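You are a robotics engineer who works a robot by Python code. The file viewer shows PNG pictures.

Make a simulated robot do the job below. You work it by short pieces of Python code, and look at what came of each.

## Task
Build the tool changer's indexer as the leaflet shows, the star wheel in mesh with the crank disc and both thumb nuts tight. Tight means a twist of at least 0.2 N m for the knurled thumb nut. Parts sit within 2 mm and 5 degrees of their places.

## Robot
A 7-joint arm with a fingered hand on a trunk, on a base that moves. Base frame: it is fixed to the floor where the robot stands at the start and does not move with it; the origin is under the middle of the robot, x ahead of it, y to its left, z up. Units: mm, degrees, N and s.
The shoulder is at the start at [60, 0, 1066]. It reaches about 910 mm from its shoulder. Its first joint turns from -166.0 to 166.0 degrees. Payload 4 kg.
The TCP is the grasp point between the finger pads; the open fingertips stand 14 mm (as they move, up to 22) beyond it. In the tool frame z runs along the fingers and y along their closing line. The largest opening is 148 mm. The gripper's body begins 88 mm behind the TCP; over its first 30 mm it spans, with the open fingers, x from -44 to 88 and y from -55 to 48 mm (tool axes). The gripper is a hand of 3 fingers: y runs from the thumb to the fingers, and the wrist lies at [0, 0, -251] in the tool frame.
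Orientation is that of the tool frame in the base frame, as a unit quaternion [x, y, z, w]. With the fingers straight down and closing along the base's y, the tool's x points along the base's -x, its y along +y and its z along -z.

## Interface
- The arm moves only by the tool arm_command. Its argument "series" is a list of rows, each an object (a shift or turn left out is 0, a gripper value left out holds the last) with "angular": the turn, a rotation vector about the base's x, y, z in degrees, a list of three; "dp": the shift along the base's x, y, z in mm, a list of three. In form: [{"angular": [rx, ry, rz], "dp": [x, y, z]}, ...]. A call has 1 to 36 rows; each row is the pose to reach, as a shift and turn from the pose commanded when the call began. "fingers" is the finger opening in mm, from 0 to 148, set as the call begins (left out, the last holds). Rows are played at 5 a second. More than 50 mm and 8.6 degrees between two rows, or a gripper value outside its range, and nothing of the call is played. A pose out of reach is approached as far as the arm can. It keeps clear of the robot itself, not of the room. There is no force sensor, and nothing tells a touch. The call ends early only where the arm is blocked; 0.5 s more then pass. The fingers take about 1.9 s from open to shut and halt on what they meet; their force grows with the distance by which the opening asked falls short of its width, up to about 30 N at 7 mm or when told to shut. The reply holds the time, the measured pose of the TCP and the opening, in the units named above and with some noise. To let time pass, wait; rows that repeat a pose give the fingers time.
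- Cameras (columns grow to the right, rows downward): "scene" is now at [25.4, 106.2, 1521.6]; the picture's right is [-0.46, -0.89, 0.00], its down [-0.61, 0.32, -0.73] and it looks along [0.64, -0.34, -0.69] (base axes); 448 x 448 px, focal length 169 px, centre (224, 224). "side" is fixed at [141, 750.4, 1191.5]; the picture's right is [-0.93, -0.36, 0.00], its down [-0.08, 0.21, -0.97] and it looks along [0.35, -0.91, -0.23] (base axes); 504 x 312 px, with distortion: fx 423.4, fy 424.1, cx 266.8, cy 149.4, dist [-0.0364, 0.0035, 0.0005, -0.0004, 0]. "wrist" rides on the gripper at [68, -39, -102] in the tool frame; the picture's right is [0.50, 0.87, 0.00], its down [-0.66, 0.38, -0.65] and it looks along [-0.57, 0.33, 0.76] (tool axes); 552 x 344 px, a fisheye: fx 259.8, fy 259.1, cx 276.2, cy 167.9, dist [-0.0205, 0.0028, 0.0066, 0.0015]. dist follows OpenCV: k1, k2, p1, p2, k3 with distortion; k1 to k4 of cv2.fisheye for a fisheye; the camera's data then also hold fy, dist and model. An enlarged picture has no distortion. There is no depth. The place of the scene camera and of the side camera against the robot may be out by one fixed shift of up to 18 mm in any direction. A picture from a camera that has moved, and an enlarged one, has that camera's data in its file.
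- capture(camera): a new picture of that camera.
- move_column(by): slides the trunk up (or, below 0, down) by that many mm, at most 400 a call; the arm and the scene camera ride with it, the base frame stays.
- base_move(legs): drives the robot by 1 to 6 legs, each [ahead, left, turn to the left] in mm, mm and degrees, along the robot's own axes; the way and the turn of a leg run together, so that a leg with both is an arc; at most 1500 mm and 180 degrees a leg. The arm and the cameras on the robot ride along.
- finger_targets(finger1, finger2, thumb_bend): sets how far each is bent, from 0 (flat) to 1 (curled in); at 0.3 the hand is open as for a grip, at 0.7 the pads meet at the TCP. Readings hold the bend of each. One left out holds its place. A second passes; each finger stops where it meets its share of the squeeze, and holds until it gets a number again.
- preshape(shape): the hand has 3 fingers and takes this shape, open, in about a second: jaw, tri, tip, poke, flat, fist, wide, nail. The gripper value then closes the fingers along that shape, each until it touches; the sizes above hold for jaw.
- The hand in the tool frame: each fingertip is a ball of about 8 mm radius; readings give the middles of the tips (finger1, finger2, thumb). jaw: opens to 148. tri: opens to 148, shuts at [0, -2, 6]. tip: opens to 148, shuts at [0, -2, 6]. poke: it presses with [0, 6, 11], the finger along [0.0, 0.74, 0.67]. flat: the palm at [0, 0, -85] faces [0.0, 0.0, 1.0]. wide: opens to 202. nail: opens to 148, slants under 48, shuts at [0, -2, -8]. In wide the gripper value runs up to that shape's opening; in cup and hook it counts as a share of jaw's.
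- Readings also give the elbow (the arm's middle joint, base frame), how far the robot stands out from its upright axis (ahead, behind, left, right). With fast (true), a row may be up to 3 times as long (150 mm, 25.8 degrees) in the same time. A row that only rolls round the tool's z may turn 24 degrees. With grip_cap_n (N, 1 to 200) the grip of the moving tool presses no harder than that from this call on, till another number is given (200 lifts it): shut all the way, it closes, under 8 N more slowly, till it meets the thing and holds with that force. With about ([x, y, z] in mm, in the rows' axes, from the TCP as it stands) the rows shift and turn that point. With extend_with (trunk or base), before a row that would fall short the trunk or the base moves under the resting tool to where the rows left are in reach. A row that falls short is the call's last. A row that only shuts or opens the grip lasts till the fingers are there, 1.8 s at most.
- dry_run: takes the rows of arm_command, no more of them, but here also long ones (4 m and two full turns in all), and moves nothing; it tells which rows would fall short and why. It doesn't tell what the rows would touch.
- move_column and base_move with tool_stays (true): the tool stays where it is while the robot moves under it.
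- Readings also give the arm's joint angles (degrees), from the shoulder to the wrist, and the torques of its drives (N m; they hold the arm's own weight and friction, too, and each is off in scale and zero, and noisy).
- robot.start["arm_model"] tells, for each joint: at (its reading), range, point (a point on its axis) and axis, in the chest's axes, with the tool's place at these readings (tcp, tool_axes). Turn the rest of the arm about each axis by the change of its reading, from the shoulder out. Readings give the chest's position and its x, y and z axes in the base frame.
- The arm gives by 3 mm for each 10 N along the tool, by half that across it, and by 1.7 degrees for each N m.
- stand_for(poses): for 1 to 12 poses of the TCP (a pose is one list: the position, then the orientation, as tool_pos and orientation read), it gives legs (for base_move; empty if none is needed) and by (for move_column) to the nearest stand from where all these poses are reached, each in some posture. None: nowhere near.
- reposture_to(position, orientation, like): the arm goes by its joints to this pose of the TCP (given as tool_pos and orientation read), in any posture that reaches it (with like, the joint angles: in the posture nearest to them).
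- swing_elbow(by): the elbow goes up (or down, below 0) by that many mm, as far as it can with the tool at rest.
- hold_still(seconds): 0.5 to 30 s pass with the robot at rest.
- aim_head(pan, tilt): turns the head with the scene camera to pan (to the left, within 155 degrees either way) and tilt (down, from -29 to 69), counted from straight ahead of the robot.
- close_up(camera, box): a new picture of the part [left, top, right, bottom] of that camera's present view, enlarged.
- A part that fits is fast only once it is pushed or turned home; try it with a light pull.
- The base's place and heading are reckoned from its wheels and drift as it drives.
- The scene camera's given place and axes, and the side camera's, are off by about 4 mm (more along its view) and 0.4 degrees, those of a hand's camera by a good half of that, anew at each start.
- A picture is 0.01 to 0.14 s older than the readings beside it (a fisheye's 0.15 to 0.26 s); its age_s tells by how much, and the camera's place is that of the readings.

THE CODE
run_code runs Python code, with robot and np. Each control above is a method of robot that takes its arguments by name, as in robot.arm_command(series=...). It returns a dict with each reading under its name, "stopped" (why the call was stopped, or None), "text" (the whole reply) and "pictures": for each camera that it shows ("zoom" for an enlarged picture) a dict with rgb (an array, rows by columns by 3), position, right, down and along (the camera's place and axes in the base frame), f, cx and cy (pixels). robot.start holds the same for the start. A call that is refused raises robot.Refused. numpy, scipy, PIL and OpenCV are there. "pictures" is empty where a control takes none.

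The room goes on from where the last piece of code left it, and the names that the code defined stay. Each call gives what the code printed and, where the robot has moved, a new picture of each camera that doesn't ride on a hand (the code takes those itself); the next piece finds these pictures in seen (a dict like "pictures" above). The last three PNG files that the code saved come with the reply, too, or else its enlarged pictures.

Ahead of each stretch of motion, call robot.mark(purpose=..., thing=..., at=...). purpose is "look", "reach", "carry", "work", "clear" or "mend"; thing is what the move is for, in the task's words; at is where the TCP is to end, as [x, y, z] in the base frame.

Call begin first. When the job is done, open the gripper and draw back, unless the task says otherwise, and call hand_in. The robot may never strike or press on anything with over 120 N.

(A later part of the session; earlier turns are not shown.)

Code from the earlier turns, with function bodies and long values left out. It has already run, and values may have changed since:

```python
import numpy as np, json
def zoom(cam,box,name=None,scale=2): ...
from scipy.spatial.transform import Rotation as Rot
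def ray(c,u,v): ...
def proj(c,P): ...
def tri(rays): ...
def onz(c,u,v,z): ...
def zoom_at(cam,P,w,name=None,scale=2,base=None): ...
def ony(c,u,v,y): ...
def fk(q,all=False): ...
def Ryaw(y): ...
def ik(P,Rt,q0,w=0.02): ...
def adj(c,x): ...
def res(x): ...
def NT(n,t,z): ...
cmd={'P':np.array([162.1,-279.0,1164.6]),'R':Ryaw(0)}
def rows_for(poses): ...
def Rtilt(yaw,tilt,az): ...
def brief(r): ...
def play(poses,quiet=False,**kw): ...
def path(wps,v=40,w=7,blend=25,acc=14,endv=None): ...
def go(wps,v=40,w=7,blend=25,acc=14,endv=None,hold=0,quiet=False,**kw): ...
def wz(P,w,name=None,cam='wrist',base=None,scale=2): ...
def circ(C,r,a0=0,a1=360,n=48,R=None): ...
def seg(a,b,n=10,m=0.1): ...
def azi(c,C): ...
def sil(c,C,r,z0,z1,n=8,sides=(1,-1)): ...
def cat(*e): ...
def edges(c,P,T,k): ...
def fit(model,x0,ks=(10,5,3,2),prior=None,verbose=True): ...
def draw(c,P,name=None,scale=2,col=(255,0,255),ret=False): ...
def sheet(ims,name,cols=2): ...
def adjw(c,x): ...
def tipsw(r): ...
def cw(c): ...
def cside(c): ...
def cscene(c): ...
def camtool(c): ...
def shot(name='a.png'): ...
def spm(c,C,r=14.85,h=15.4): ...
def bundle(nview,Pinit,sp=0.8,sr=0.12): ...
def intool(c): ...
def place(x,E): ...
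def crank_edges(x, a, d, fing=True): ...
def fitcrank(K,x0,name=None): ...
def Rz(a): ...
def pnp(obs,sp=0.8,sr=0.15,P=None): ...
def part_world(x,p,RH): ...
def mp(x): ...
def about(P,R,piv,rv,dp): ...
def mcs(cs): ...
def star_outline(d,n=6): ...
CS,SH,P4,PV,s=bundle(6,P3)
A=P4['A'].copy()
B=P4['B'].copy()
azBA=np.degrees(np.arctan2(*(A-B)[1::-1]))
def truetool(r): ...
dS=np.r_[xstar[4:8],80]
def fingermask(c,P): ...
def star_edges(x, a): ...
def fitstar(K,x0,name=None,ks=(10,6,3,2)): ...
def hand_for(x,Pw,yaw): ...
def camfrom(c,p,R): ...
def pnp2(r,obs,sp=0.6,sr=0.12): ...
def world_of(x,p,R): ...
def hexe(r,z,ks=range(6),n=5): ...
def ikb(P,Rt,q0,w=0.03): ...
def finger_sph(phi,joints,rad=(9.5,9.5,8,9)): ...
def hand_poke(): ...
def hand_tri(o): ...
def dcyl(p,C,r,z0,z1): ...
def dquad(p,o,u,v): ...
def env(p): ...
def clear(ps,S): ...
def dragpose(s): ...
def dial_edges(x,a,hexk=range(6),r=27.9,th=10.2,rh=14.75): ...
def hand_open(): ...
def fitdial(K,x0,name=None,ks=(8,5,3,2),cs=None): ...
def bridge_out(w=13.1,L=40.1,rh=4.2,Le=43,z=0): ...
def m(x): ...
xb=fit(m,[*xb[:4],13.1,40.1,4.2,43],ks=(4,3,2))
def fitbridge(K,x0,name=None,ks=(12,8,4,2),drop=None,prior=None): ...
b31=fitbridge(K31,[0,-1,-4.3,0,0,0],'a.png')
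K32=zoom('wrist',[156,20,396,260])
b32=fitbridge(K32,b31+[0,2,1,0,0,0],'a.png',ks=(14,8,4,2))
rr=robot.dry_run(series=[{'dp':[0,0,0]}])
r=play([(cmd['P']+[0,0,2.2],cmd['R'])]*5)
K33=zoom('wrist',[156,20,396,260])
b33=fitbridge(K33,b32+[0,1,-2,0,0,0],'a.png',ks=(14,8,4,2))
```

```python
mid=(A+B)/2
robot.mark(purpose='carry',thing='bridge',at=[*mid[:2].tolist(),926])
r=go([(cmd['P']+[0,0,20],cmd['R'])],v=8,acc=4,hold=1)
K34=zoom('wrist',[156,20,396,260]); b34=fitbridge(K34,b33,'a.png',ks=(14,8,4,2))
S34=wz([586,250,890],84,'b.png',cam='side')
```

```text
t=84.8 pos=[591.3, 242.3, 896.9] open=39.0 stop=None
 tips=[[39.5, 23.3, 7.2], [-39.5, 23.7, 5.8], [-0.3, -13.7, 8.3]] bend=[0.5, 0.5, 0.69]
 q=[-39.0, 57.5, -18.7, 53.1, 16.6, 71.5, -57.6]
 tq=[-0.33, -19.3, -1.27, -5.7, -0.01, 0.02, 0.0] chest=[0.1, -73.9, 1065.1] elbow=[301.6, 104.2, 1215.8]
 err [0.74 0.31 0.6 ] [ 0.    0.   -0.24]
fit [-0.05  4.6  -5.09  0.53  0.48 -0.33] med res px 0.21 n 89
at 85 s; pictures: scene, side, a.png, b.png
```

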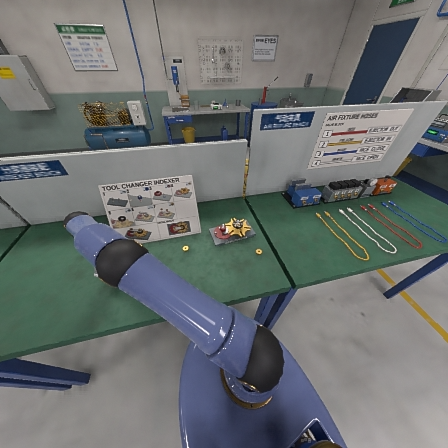

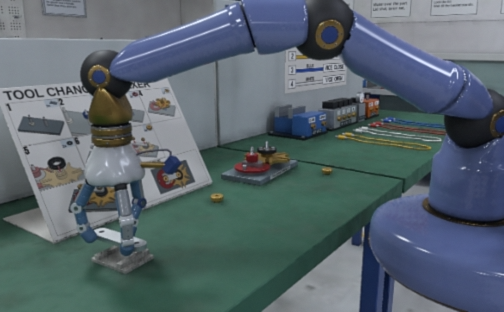

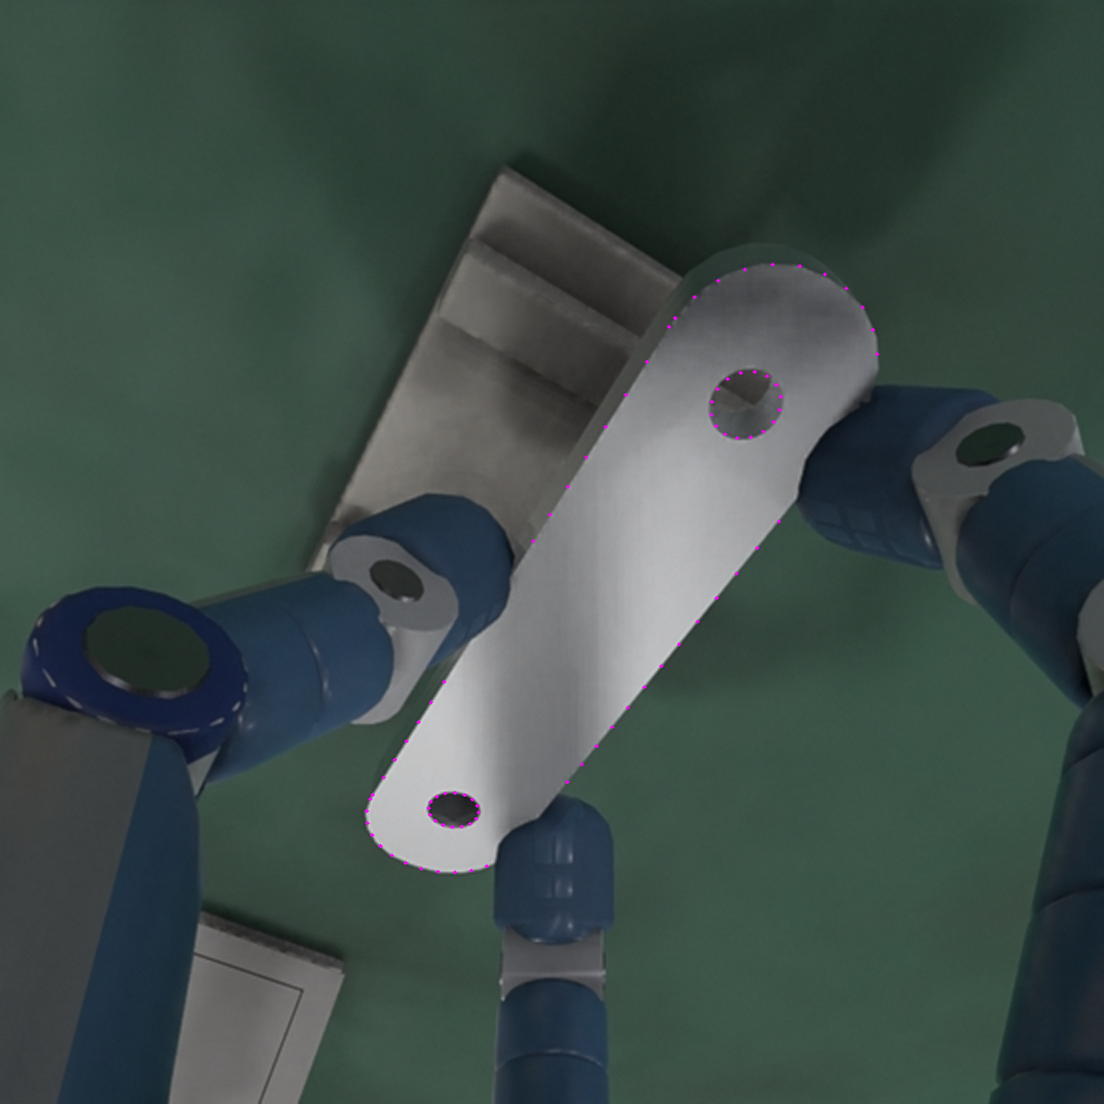

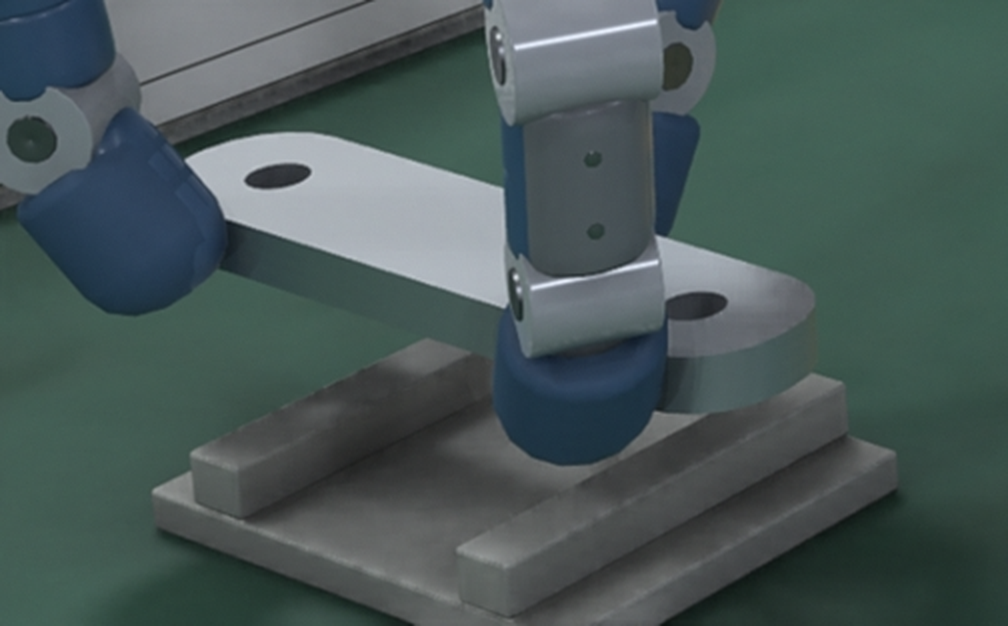

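```python
Ph,Rh=hand_for(b34,np.r_[mid[:2],931.1+4+8],azBA-180); OFF=np.array([0.8,-0.3,-0.3])
ps=path([([560,150,935],Ryaw(-22)),([550,-130,972],Ryaw(-72)),(Ph+[-2,18,22],Rh),(Ph-OFF,Rh)],v=42,w=7.5,acc=12,endv=5,blend=25)
S=hand_tri(77)+[(np.array([x,4,9]),13) for x in(-43,0,43)]
print(len(ps),clear(ps[:-3],S))
r=play(ps+[ps[-1]])
W35=shot(None); r35=r
K35=zoom('wrist',[156,20,396,260]); b35=fitbridge(K35,b34,'a.png',ks=(10,6,4,2))
S35=wz(mid+[-5,10,2],56,'b.png',cam='side')
```

```text
20 {'A': (13.8, 16), 'disc': (50.9, 16), 'B': (11.1, 16), 'star': (53.4, 16), 'plate': (76.7, 16), 'leaflet': (97.0, 11), 'wall': (245.8, 16)}
t=89.5 pos=[563.9, -303.0, 948.7] open=38.7 stop=None
 tips=[[39.5, 23.3, 7.2], [-39.5, 23.7, 5.8], [-0.3, -13.7, 8.3]] bend=[0.5, 0.5, 0.69]
 q=[0.7, 46.3, -41.3, 74.3, 30.6, 70.9, -35.1]
 tq=[-0.42, -15.98, -2.83, -5.53, 0.02, 0.11, 0.0] chest=[-0.6, -75.5, 1066.0] elbow=[321.6, -107.2, 1279.9]
 err [ 0.1  -1.63  0.17] [ 0.12 -0.14 -0.03]
camtool [ 564.09 -302.05  947.8 ] -cmd [ 0.29 -0.68 -0.73] [ 0.09 -0.23 -0.04]
fit [-0.11  4.46 -4.71  0.65  0.17 -0.01] med res px 0.21 n 88
at 89 s; pictures: scene, side, a.png, b.png
```

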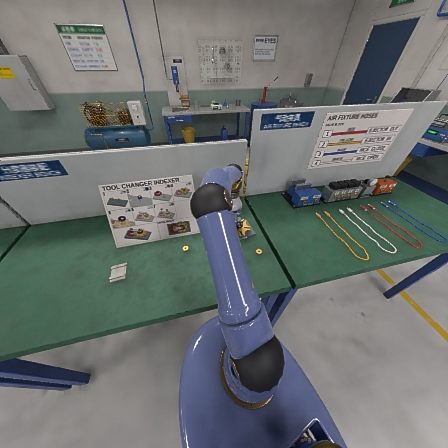

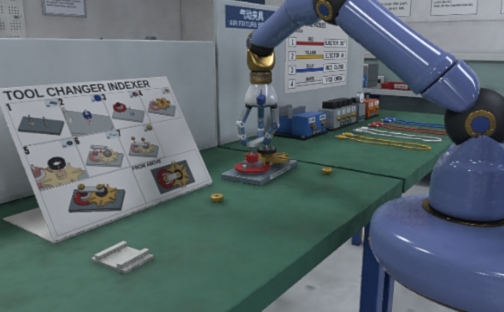

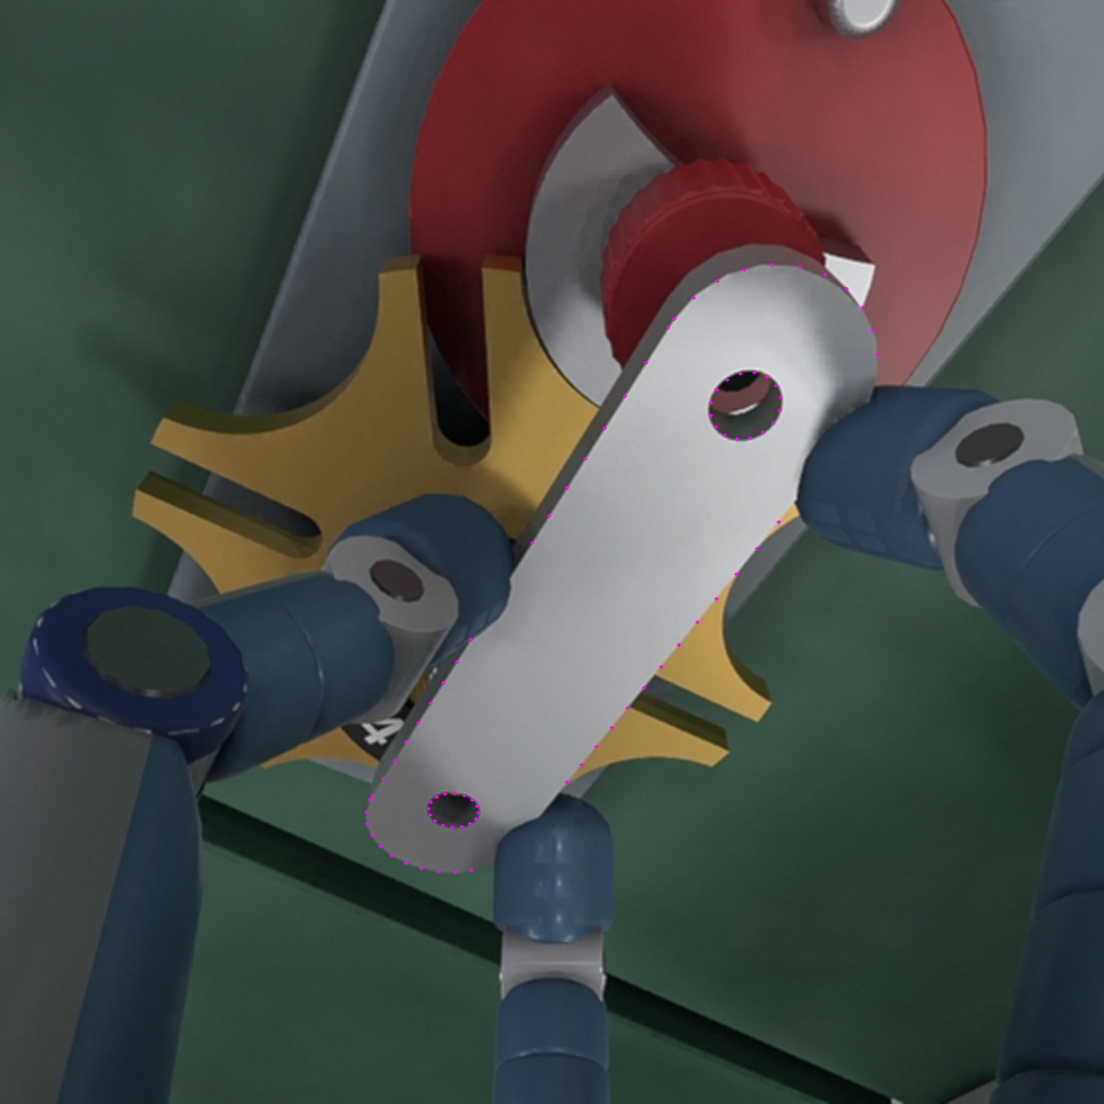

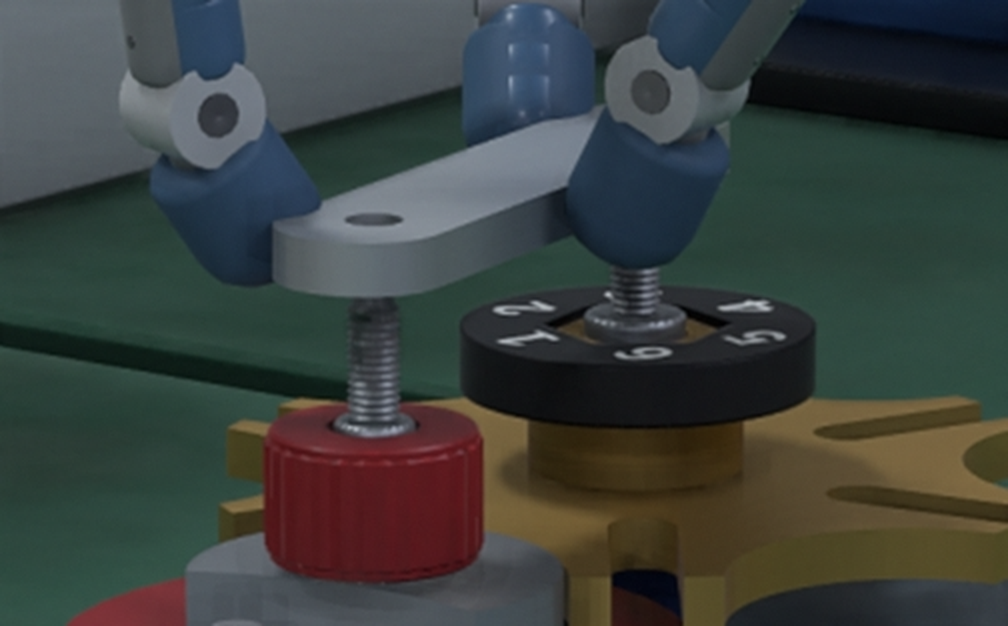

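```python
Kw=zoom('wrist',[156,0,416,260]); c=intool(Kw)
RH=cmd['R']*Ryaw(0).inv(); p=cmd['P']+[0.3,-0.8,-0.4]
def toH(x,P): # x: small shift and turn of the world against the hand
    return Rot.from_rotvec(np.radians(x[3:6])).apply(RH.inv().apply(P-p))+x[:3]
def asm_edges(sy):
    e1=place(np.r_[B[:2],887.3,sy,0,0],star_outline(dS,8))
    a=azi(W35,A)
    e2=cat(circ(np.r_[A[:2],877.0],48.05,a+50,a+130,30),circ(np.r_[A[:2],877.0],48.05,a-130,a-50,30),circ(np.r_[A[:2],888.9],28.2,a+40,a+130,20),circ(np.r_[A[:2],910.5],15.1,a-40,a+100,20))
    return cat(e1,e2)
P,T=asm_edges(52.5); PH=toH(np.zeros(6),P); uv=proj(c,PH)
onb=np.array([onz(c,u,v,-8) for u,v in uv])-b35[:3]; hid=(np.abs(onb[:,1])<18)&(np.abs(onb[:,0])<61)
col=c['rgb'][np.clip(uv[:,1].astype(int),0,551),np.clip(uv[:,0].astype(int),0,551)].astype(float)
keep=fingermask(c,PH)&~hid&~((onb[:,1]<0)&(onb[:,0]>-2))
def m(x):
    P,T=asm_edges(x[6]); return [(c,toH(x,P)[keep],RH.inv().apply(T)[keep])]
xa=fit(m,[0,0,0,0,0,0,52.5],ks=(8,5,3,2),prior=lambda y:y[3:5]*10)
draw(c,m(xa)[0][1],'a.png')
def hole_err(b,xa):
    out=[]
    for s,Q in((-1,A),(1,B)):
        h=place(b,(np.array([[s*40.07,0,-8.]]),np.zeros((1,3))))[0][0]; out.append(RH.apply(h-toH(xa,Q)))
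    return np.array(out)
print(hole_err(b35,xa))
Hh=zoom('wrist',[293,82,349,138]); ch_=intool(Hh); draw(ch_,toH(xa,circ(A,3.0)[0]),'b.png');
```

```text
fit [-0.19 -0.22  1.2   0.01  0.01 -0.4  52.91] med res px 0.24 n 156
[[-0.84 -0.53  3.23]
 [-0.11 -0.57  2.88]]
at 89 s; pictures: a.png, b.png
```

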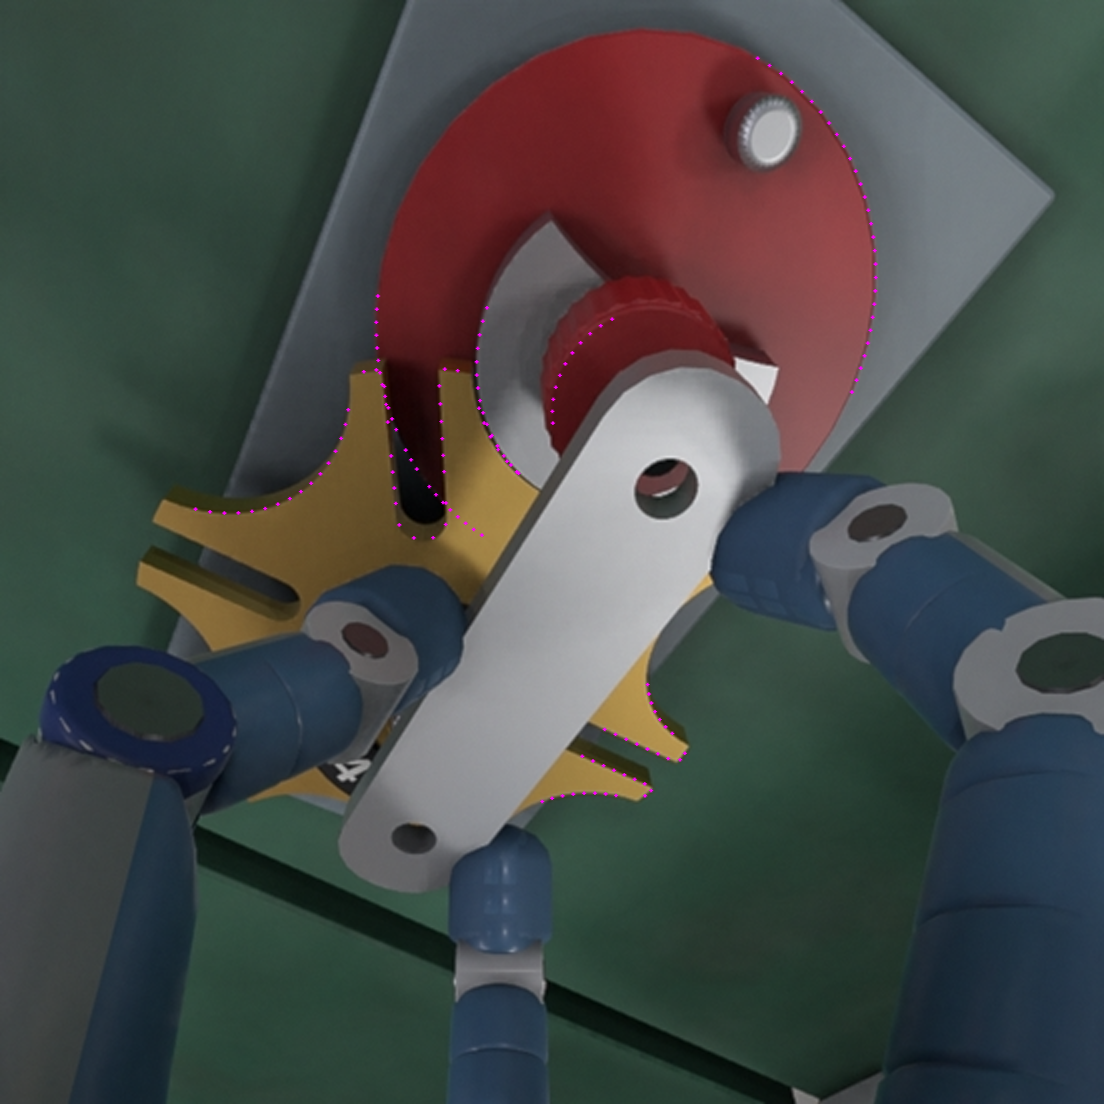

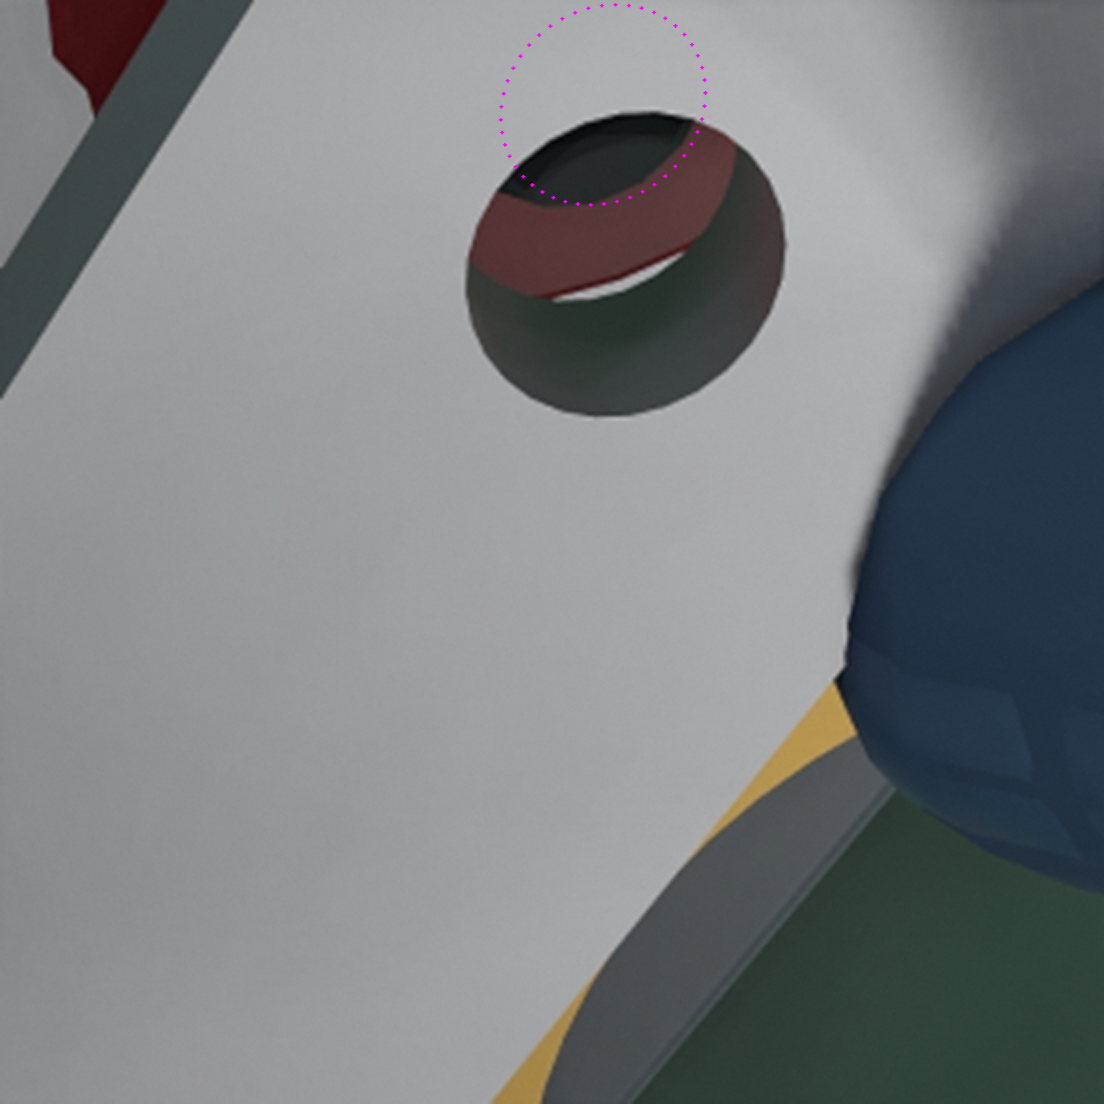

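```python
cs0=cside(S35)
def stud_side(cs,Q,z0,z1): return sil(cs,Q,3.85,z0,z1,14)
def ms(x):
    c=adj(cs0,np.r_[x[0]*np.array([.92,.39,0])+[0,0,x[1]],0,0,0]); a=azi(c,A)
    return [(c,*cat(stud_side(c,A,914,926),stud_side(c,B,913,917),circ(np.r_[A[:2],910.5],15.1,a+110,a+160,10),circ(np.r_[A[:2],910.5],15.1,a+200,a+250,10)))]
xs=fit(ms,[0,0],ks=(4,3,2)); cs1=ms(xs)[0][0]
Pa,Ta=asm_edges(52.5); keepA=keep.copy(); keepA[-20:]=False
cbr=intool(K35); Pb,_=place(b35,bridge_out(*xb[4:8])); keepB=fingermask(cbr,Pb)
def side_bridge(X,a):
    w,L,rh,Le=xb[4:8]
    return place(X,cat(circ([-L,0,0],rh,0,360,20),seg([-25,w,0],[25,w,0],14,0),seg([-Le,-w,0],[-10,-w,0],10,0),seg([-Le,-w,-8],[-10,-w,-8],10,0),circ([-Le,0,-8],w,150,265,20),circ([-Le,0,0],w,150,265,12)))
def toW(x,PH): return RH.apply(Rot.from_rotvec(np.radians(x[3:6])).inv().apply(PH-x[:3]))+p
def mj(x):
    P,T=asm_edges(x[6]); b=x[7:13]; Ps,Ts=side_bridge(b,0)
    st=circ(np.r_[A[:2],929.9],x[13],azi(W35,A)+135,azi(W35,A)+215,14)
    return [(c,toH(x,P)[keepA],RH.inv().apply(T)[keepA]),(cbr,*[e[keepB] for e in place(b,bridge_out(*xb[4:8]))]),(cs1,toW(x,Ps),RH.apply(Ts)),(ch_,toH(x,st[0]),RH.inv().apply(st[1]))]
xj=fit(mj,np.r_[xa,b35,3.8],ks=(10,6,3,2),prior=lambda y:[y[3]*4,y[4]*4,(y[13]-3.8)*30])
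print(hole_err(xj[7:13],xj))
M=mj(xj); draw(cs1,np.vstack([M[2][1],ms(xs)[0][1]]),'a.png'); draw(ch_,np.vstack([M[3][1],toH(xj,circ(A,3.0)[0])]),'b.png');
```

```text
fit [ 0.01 -0.67] med res px 0.46 n 69
fit [-0.1  -0.78  1.13  0.48  0.08 -0.09 52.81  0.18  4.7  -5.39  0.52  1.29
 -0.37  3.79] med res px 0.23 n 338
[[ 0.23 -0.97  2.28]
 [ 0.34 -0.93  2.51]]
at 89 s; pictures: a.png, b.png
```

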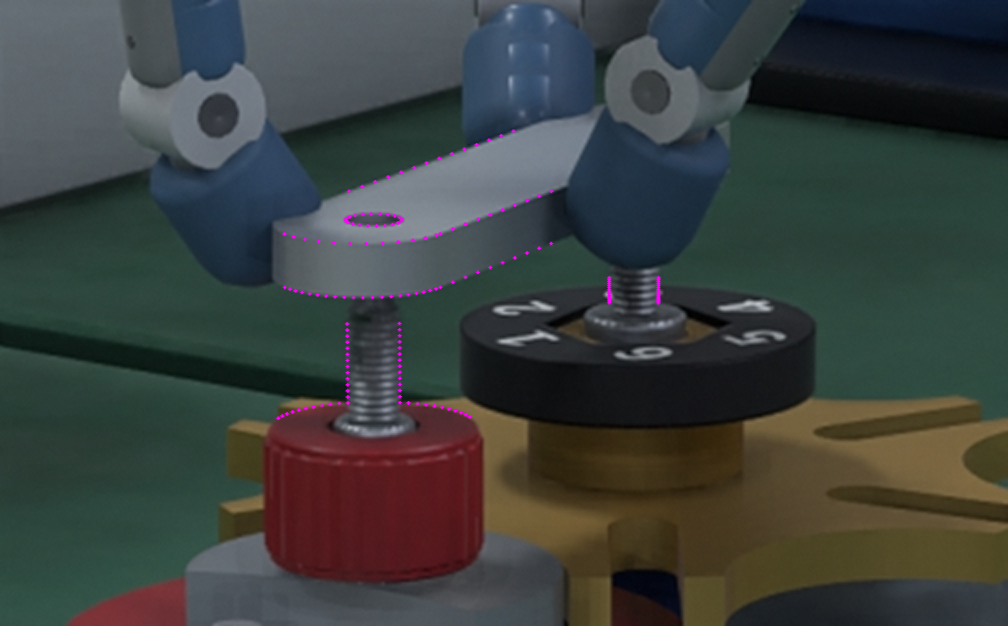

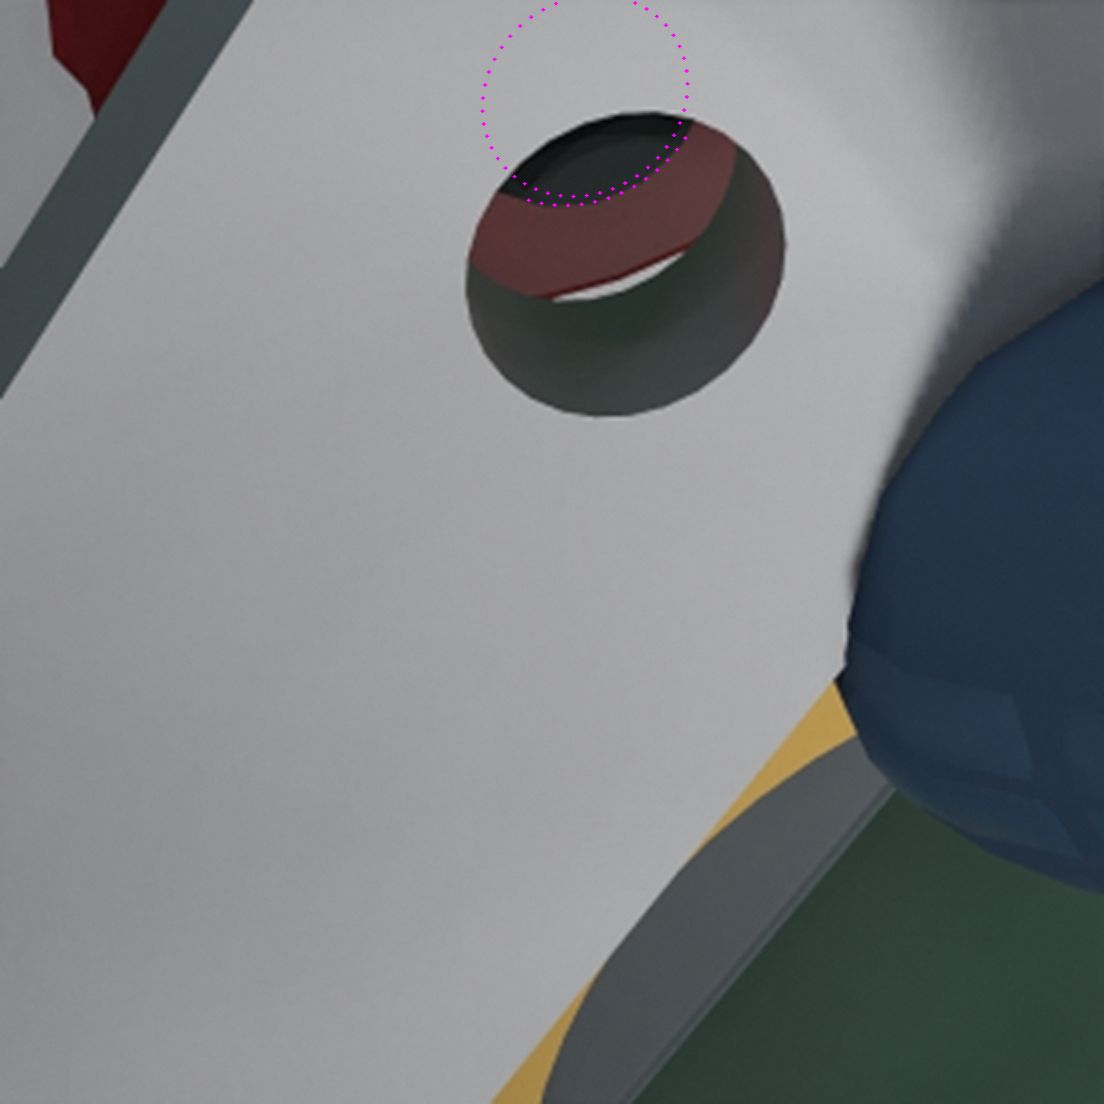

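```python
Pn,Rn=about(cmd['P'],cmd['R'],np.r_[mid[:2],935],RH.apply([-0.4,0,0]),[-0.1,0.8,0])
r=go([(Pn+[0,0,-0.7],Rn),(Pn+[0,0,-7.5],Rn)],v=2,w=1,acc=1,blend=0)
K36=zoom('wrist',[156,20,396,260]); b36=fitbridge(K36,b35,'a.png',ks=(10,6,4,2))
S36=wz(mid+[-5,10,-2],56,'b.png',cam='side')
```

```text
t=91.0 pos=[563.8, -300.2, 941.4] open=38.6 stop=None
 tips=[[39.5, 23.3, 7.2], [-39.5, 23.7, 5.8], [-0.3, -13.7, 8.3]] bend=[0.5, 0.5, 0.69]
 q=[0.5, 47.0, -41.1, 74.2, 30.4, 70.7, -34.7]
 tq=[-0.79, -16.03, -2.73, -5.01, 0.13, 0.06, 0.0] chest=[-0.6, -75.7, 1066.0] elbow=[323.7, -98.0, 1274.0]
 err [0.01 0.38 0.33] [-0.23 -0.02 -0.03]
fit [ 0.25  4.47 -4.79  0.53  0.4  -0.09] med res px 0.2 n 90
at 91 s; pictures: scene, side, a.png, b.png
```

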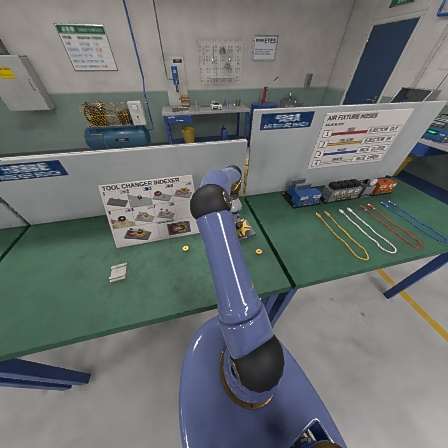

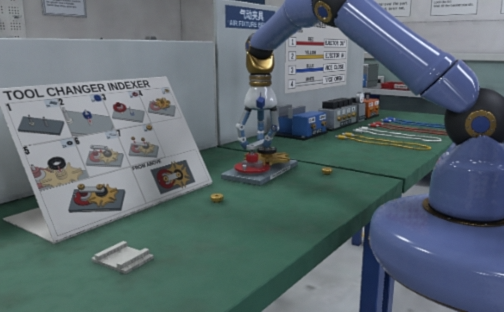

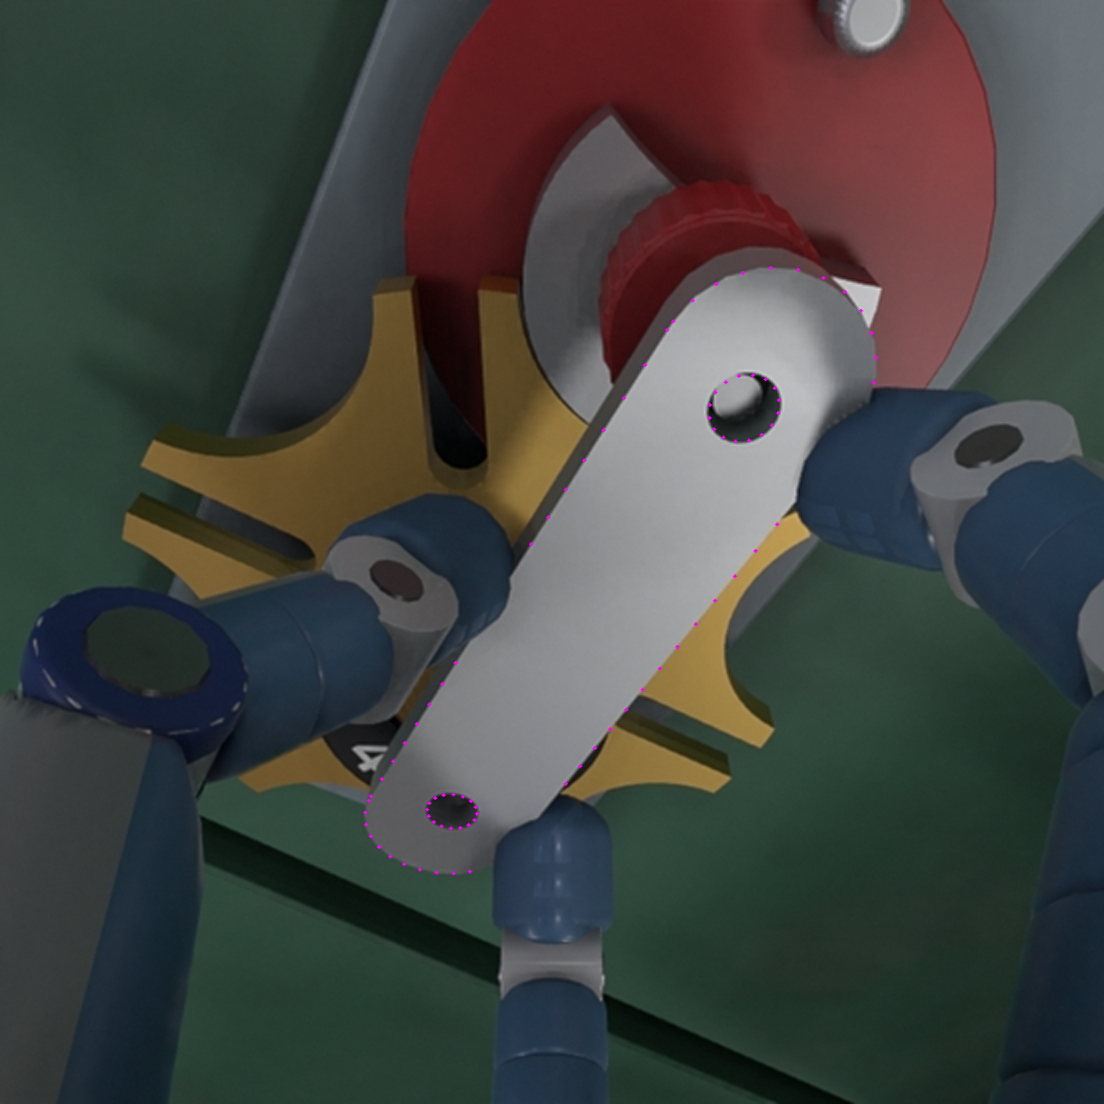

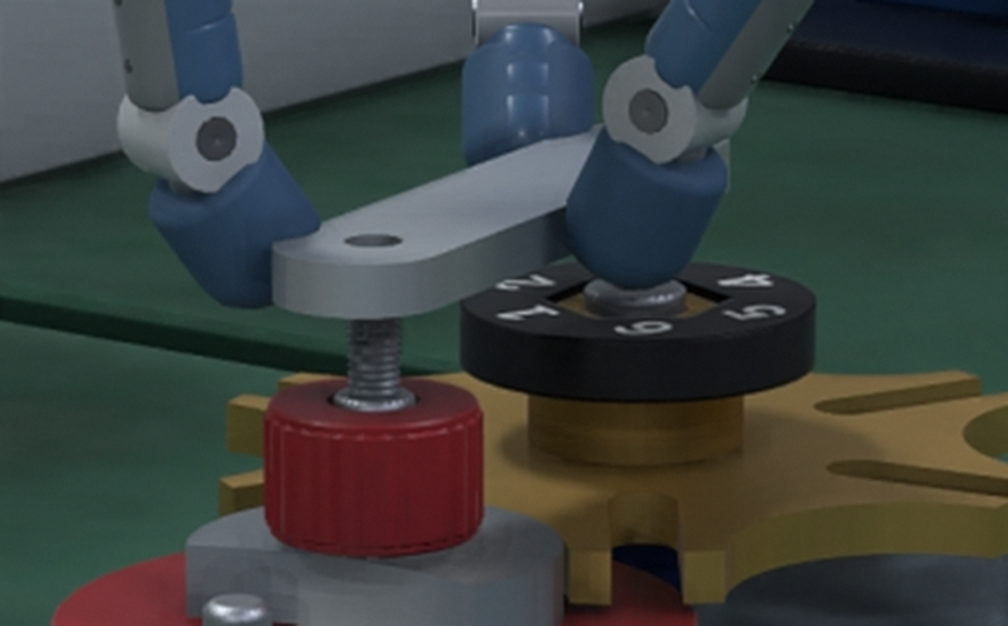

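```python
r=go([(cmd['P']+[0,0,-12.8],cmd['R'])],v=3.5,acc=1.7)
K37=zoom('wrist',[156,20,396,260]); b37=fitbridge(K37,b36,'a.png',ks=(10,6,4,2))
S37=wz(mid+[-5,10,-12],56,'b.png',cam='side')
```

```text
t=92.4 pos=[563.8, -301.1, 928.5] open=38.6 stop=None
 tips=[[39.5, 23.3, 7.2], [-39.5, 23.7, 5.8], [-0.3, -13.7, 8.3]] bend=[0.5, 0.5, 0.69]
 q=[0.1, 48.1, -41.7, 75.1, 31.7, 69.4, -35.5]
 tq=[-0.78, -15.73, -2.26, -4.86, 0.31, 0.22, 0.01] chest=[-0.6, -75.7, 1065.8] elbow=[327.4, -99.2, 1267.9]
 err [ 0.01 -0.52  0.23] [-0.22  0.14 -0.03]
fit [ 0.58  4.69 -5.36  0.19  1.21 -0.62] med res px 0.24 n 83
at 92 s; pictures: scene, side, a.png, b.png
```

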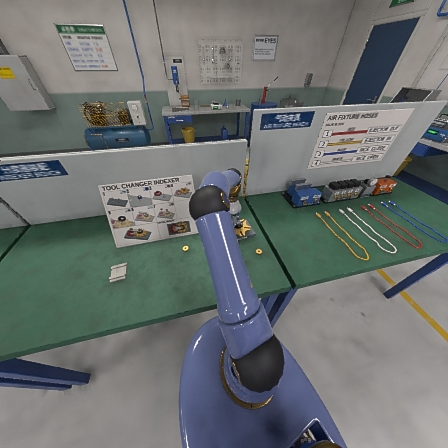

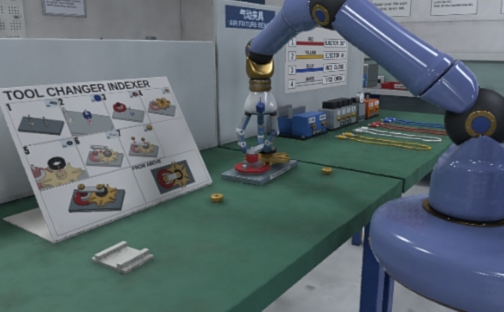

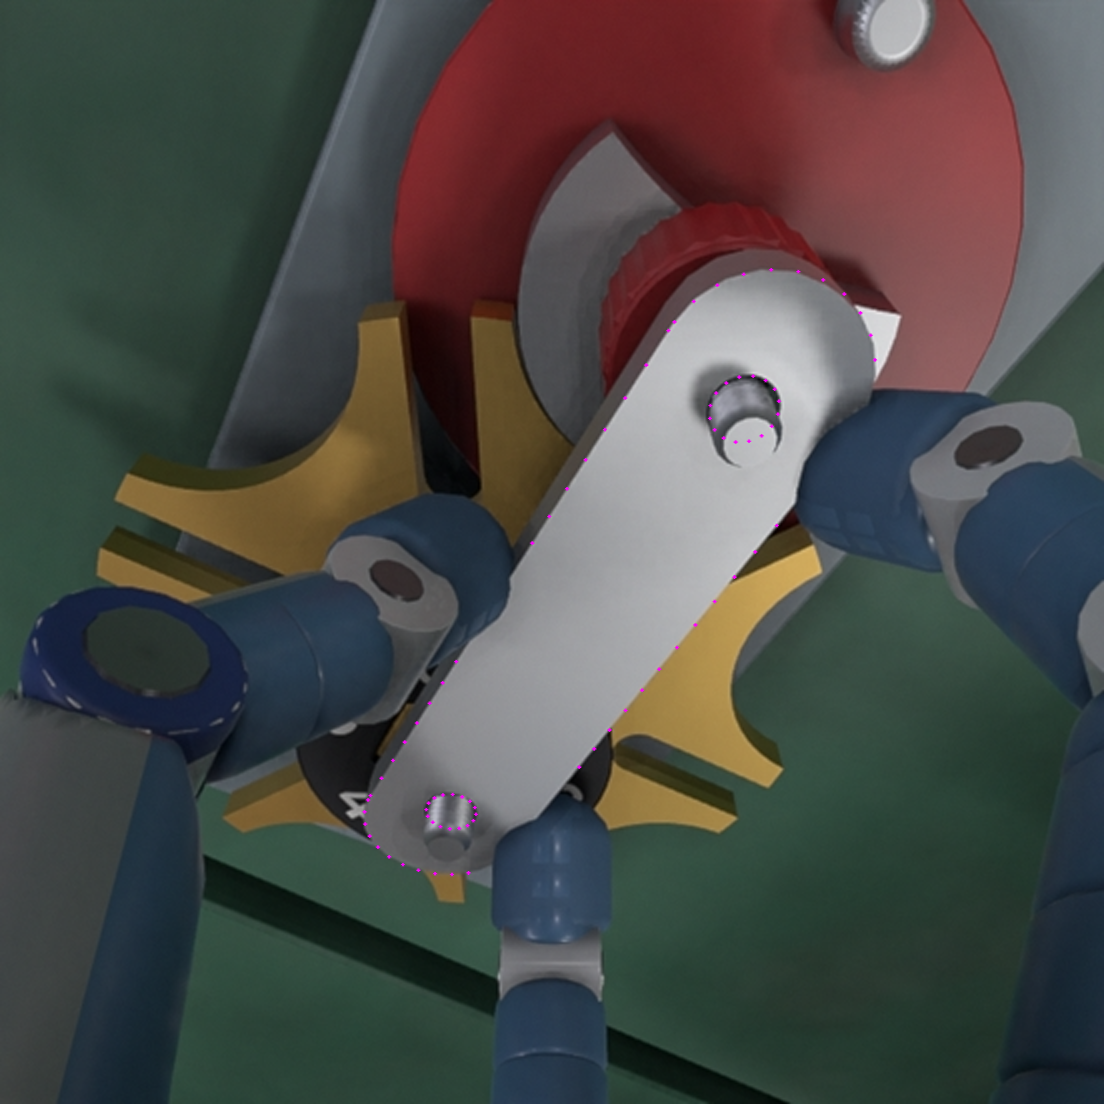

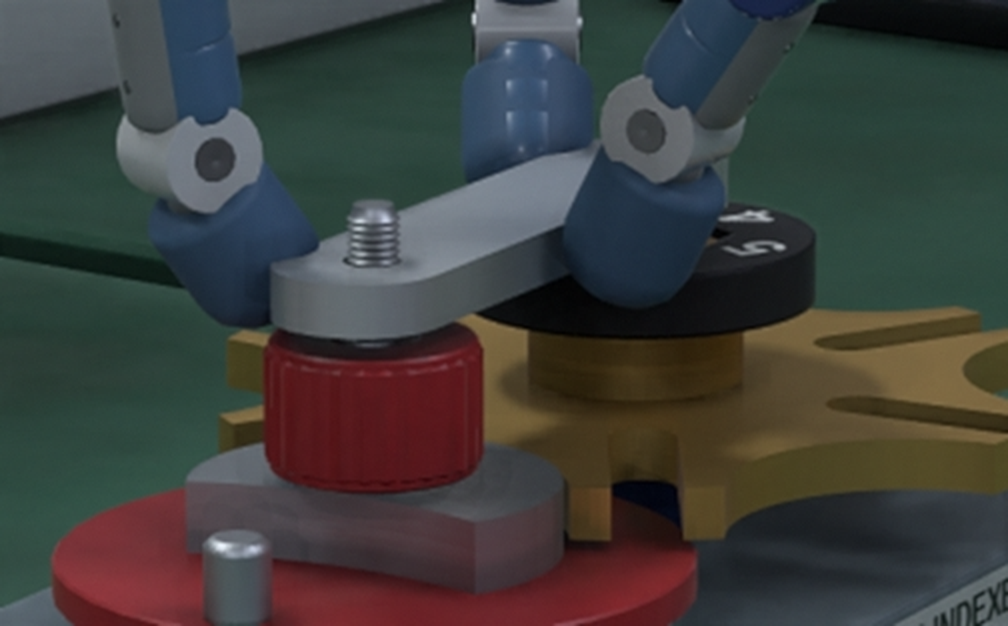

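```python
robot.mark(purpose='clear',thing='bridge',at=[564,-295,965])
r=play([(cmd['P'],cmd['R'])],fingers=88,quiet=True); print(brief(r))
S38=wz(mid+[-5,10,-12],56,'b.png',cam='side')
K38=zoom('wrist',[156,20,396,260]); b38=fitbridge(K38,b37+[0,0,-3,0,0,0],'a.png',ks=(10,6,4,2))
```

```text
t=95.2 pos=[563.7, -301.0, 928.5] open=89.4 stop=None
 tips=[[46.5, 26.1, 5.9], [-45.8, 25.4, 5.6], [0.3, -52.6, 5.7]] bend=[0.46, 0.46, 0.46]
 q=[0.1, 48.1, -41.7, 75.1, 31.7, 69.4, -35.5]
 tq=[-0.26, -16.22, -3.05, -5.01, -0.05, 0.05, 0.03] chest=[-0.6, -75.6, 1065.9] elbow=[327.4, -99.2, 1267.9]
fit [ 1.04  4.47 -8.29  0.01  2.5  -1.38] med res px 0.23 n 92
at 95 s; pictures: scene, side, b.png, a.png
```

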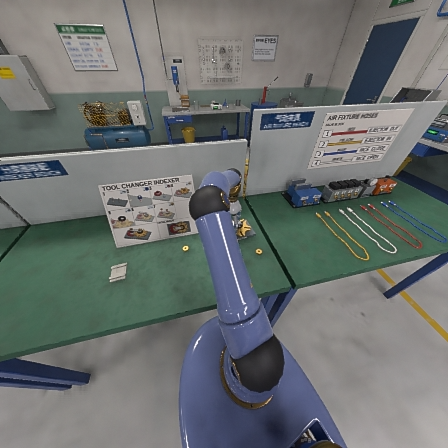

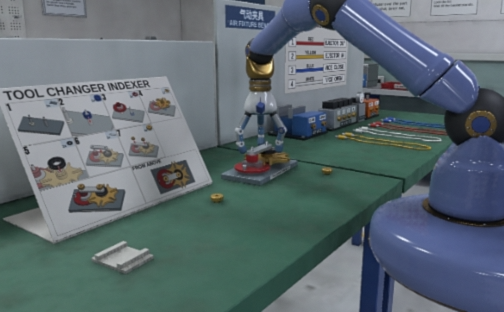

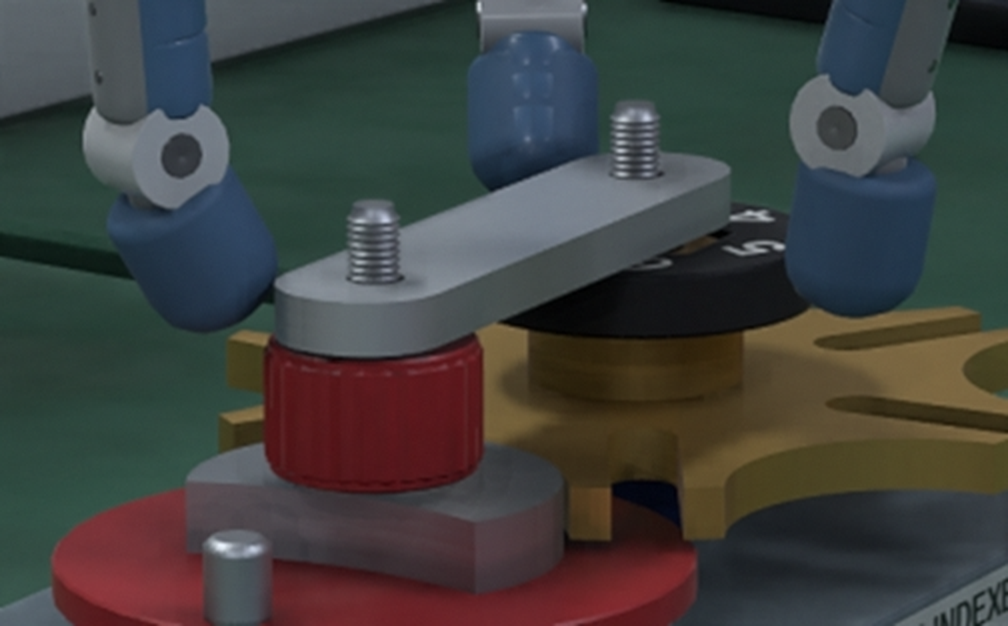

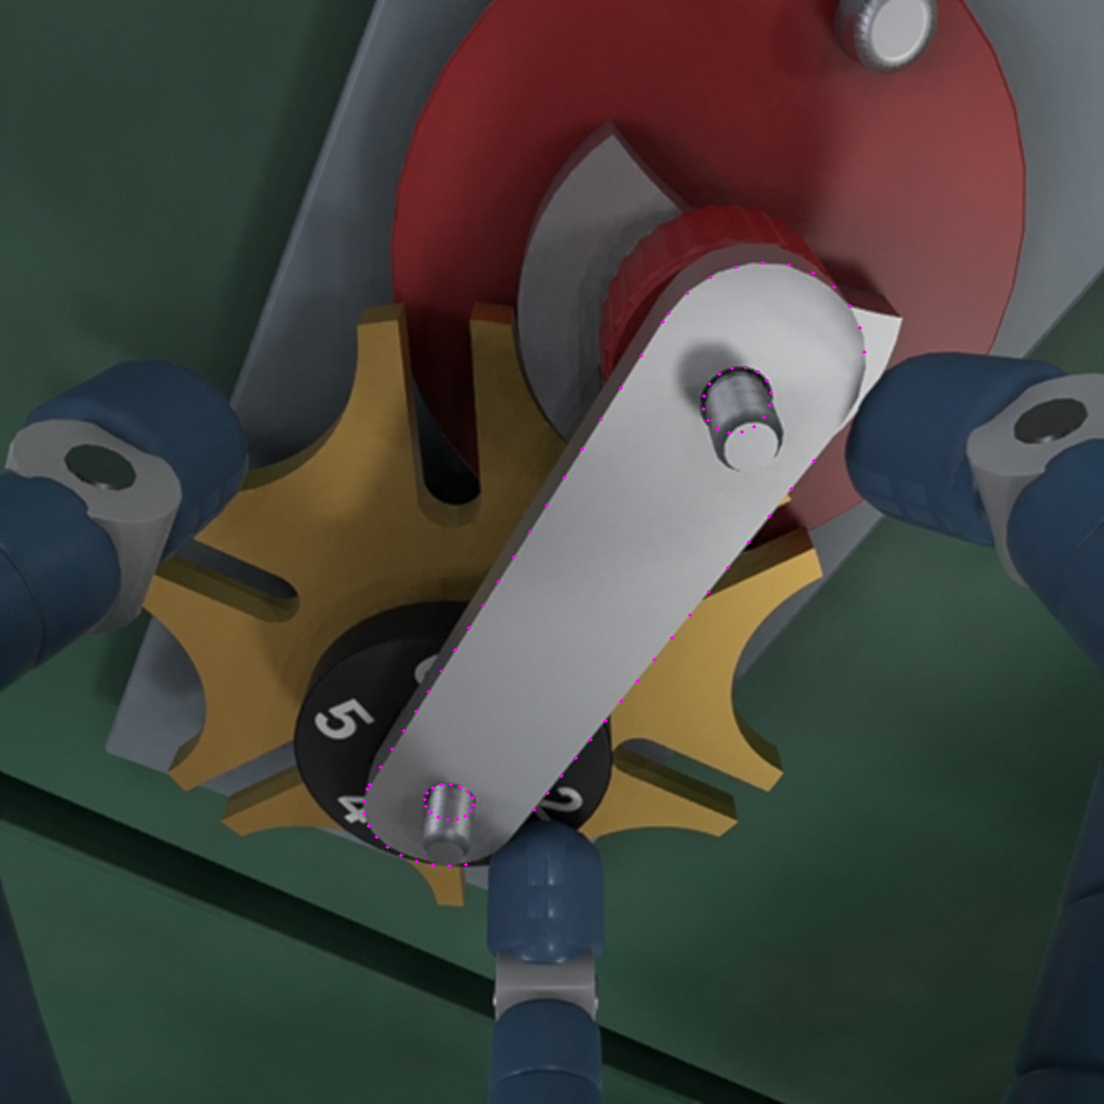

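```python
N2=P4['nut2'].copy(); YS=40
robot.mark(purpose='reach',thing='thumb nut (left)',at=[*N2[:2].tolist(),866])
ps=path([(cmd['P']+[0,0,38],Ryaw(-97)),([568,-180,962],Ryaw(-30)),(np.r_[N2[:2]+[0,-8],925],Ryaw(25)),(np.r_[N2[:2],912],Ryaw(YS))],v=34,w=8.3,acc=12,endv=9,blend=18)
print(len(ps),clear(ps,hand_tri(88)),clear(ps[-1:],hand_open()))
r=play(ps)
r=robot.preshape(shape='tri'); print(brief(r))
W39=shot('c.png'); r39=r
K39=wz(N2-[0,0,5],92,'a.png',base=W39); S39=wz(N2+[-8,10,2],42,'b.png',cam='side')
```

```text
21 {'A': (6.3, 0), 'disc': (27.1, 0), 'B': (5.4, 0), 'star': (29.4, 0), 'plate': (52.7, 0), 'leaflet': (59.4, 10), 'wall': (240.3, 0)} {'A': (125.8, 0), 'disc': (97.5, 0), 'B': (200.3, 0), 'star': (153.1, 0), 'plate': (86.3, 0), 'leaflet': (39.7, 0), 'wall': (271.3, 0)}
t=99.9 pos=[574.4, -55.6, 913.0] open=89.4 stop=None
 tips=[[45.3, 26.6, 6.0], [-45.8, 25.4, 5.6], [0.3, -52.6, 5.7]] bend=[0.46, 0.46, 0.46]
 q=[-9.5, 36.5, -10.6, 88.5, 7.5, 55.8, -133.0]
 tq=[-0.26, -14.75, -0.51, -5.41, -0.01, 0.01, 0.09] chest=[-0.0, -74.3, 1066.9] elbow=[287.8, -47.0, 1313.7]
 err [0.78 0.65 1.  ] [-0.19  0.18 -0.38]
t=100.8 pos=[574.3, -55.5, 913.0] open=142.7 stop=None
 tips=[[69.9, 39.5, 5.9], [-71.8, 40.8, 5.9], [-0.2, -81.1, 6.3]] bend=[0.3, 0.3, 0.32]
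 q=[-9.5, 36.5, -10.6, 88.5, 7.5, 55.8, -133.0]
 tq=[-0.55, -15.2, -0.56, -5.37, -0.11, -0.03, 0.04] chest=[-0.2, -74.3, 1066.9] elbow=[287.8, -47.0, 1313.7]
camtool [574.25 -56.82 911.99] -cmd [ 0.63 -0.57 -0.01] [-0.29  0.09 -0.31]
at 101 s; pictures: scene, side, c.png, a.png, b.png
```

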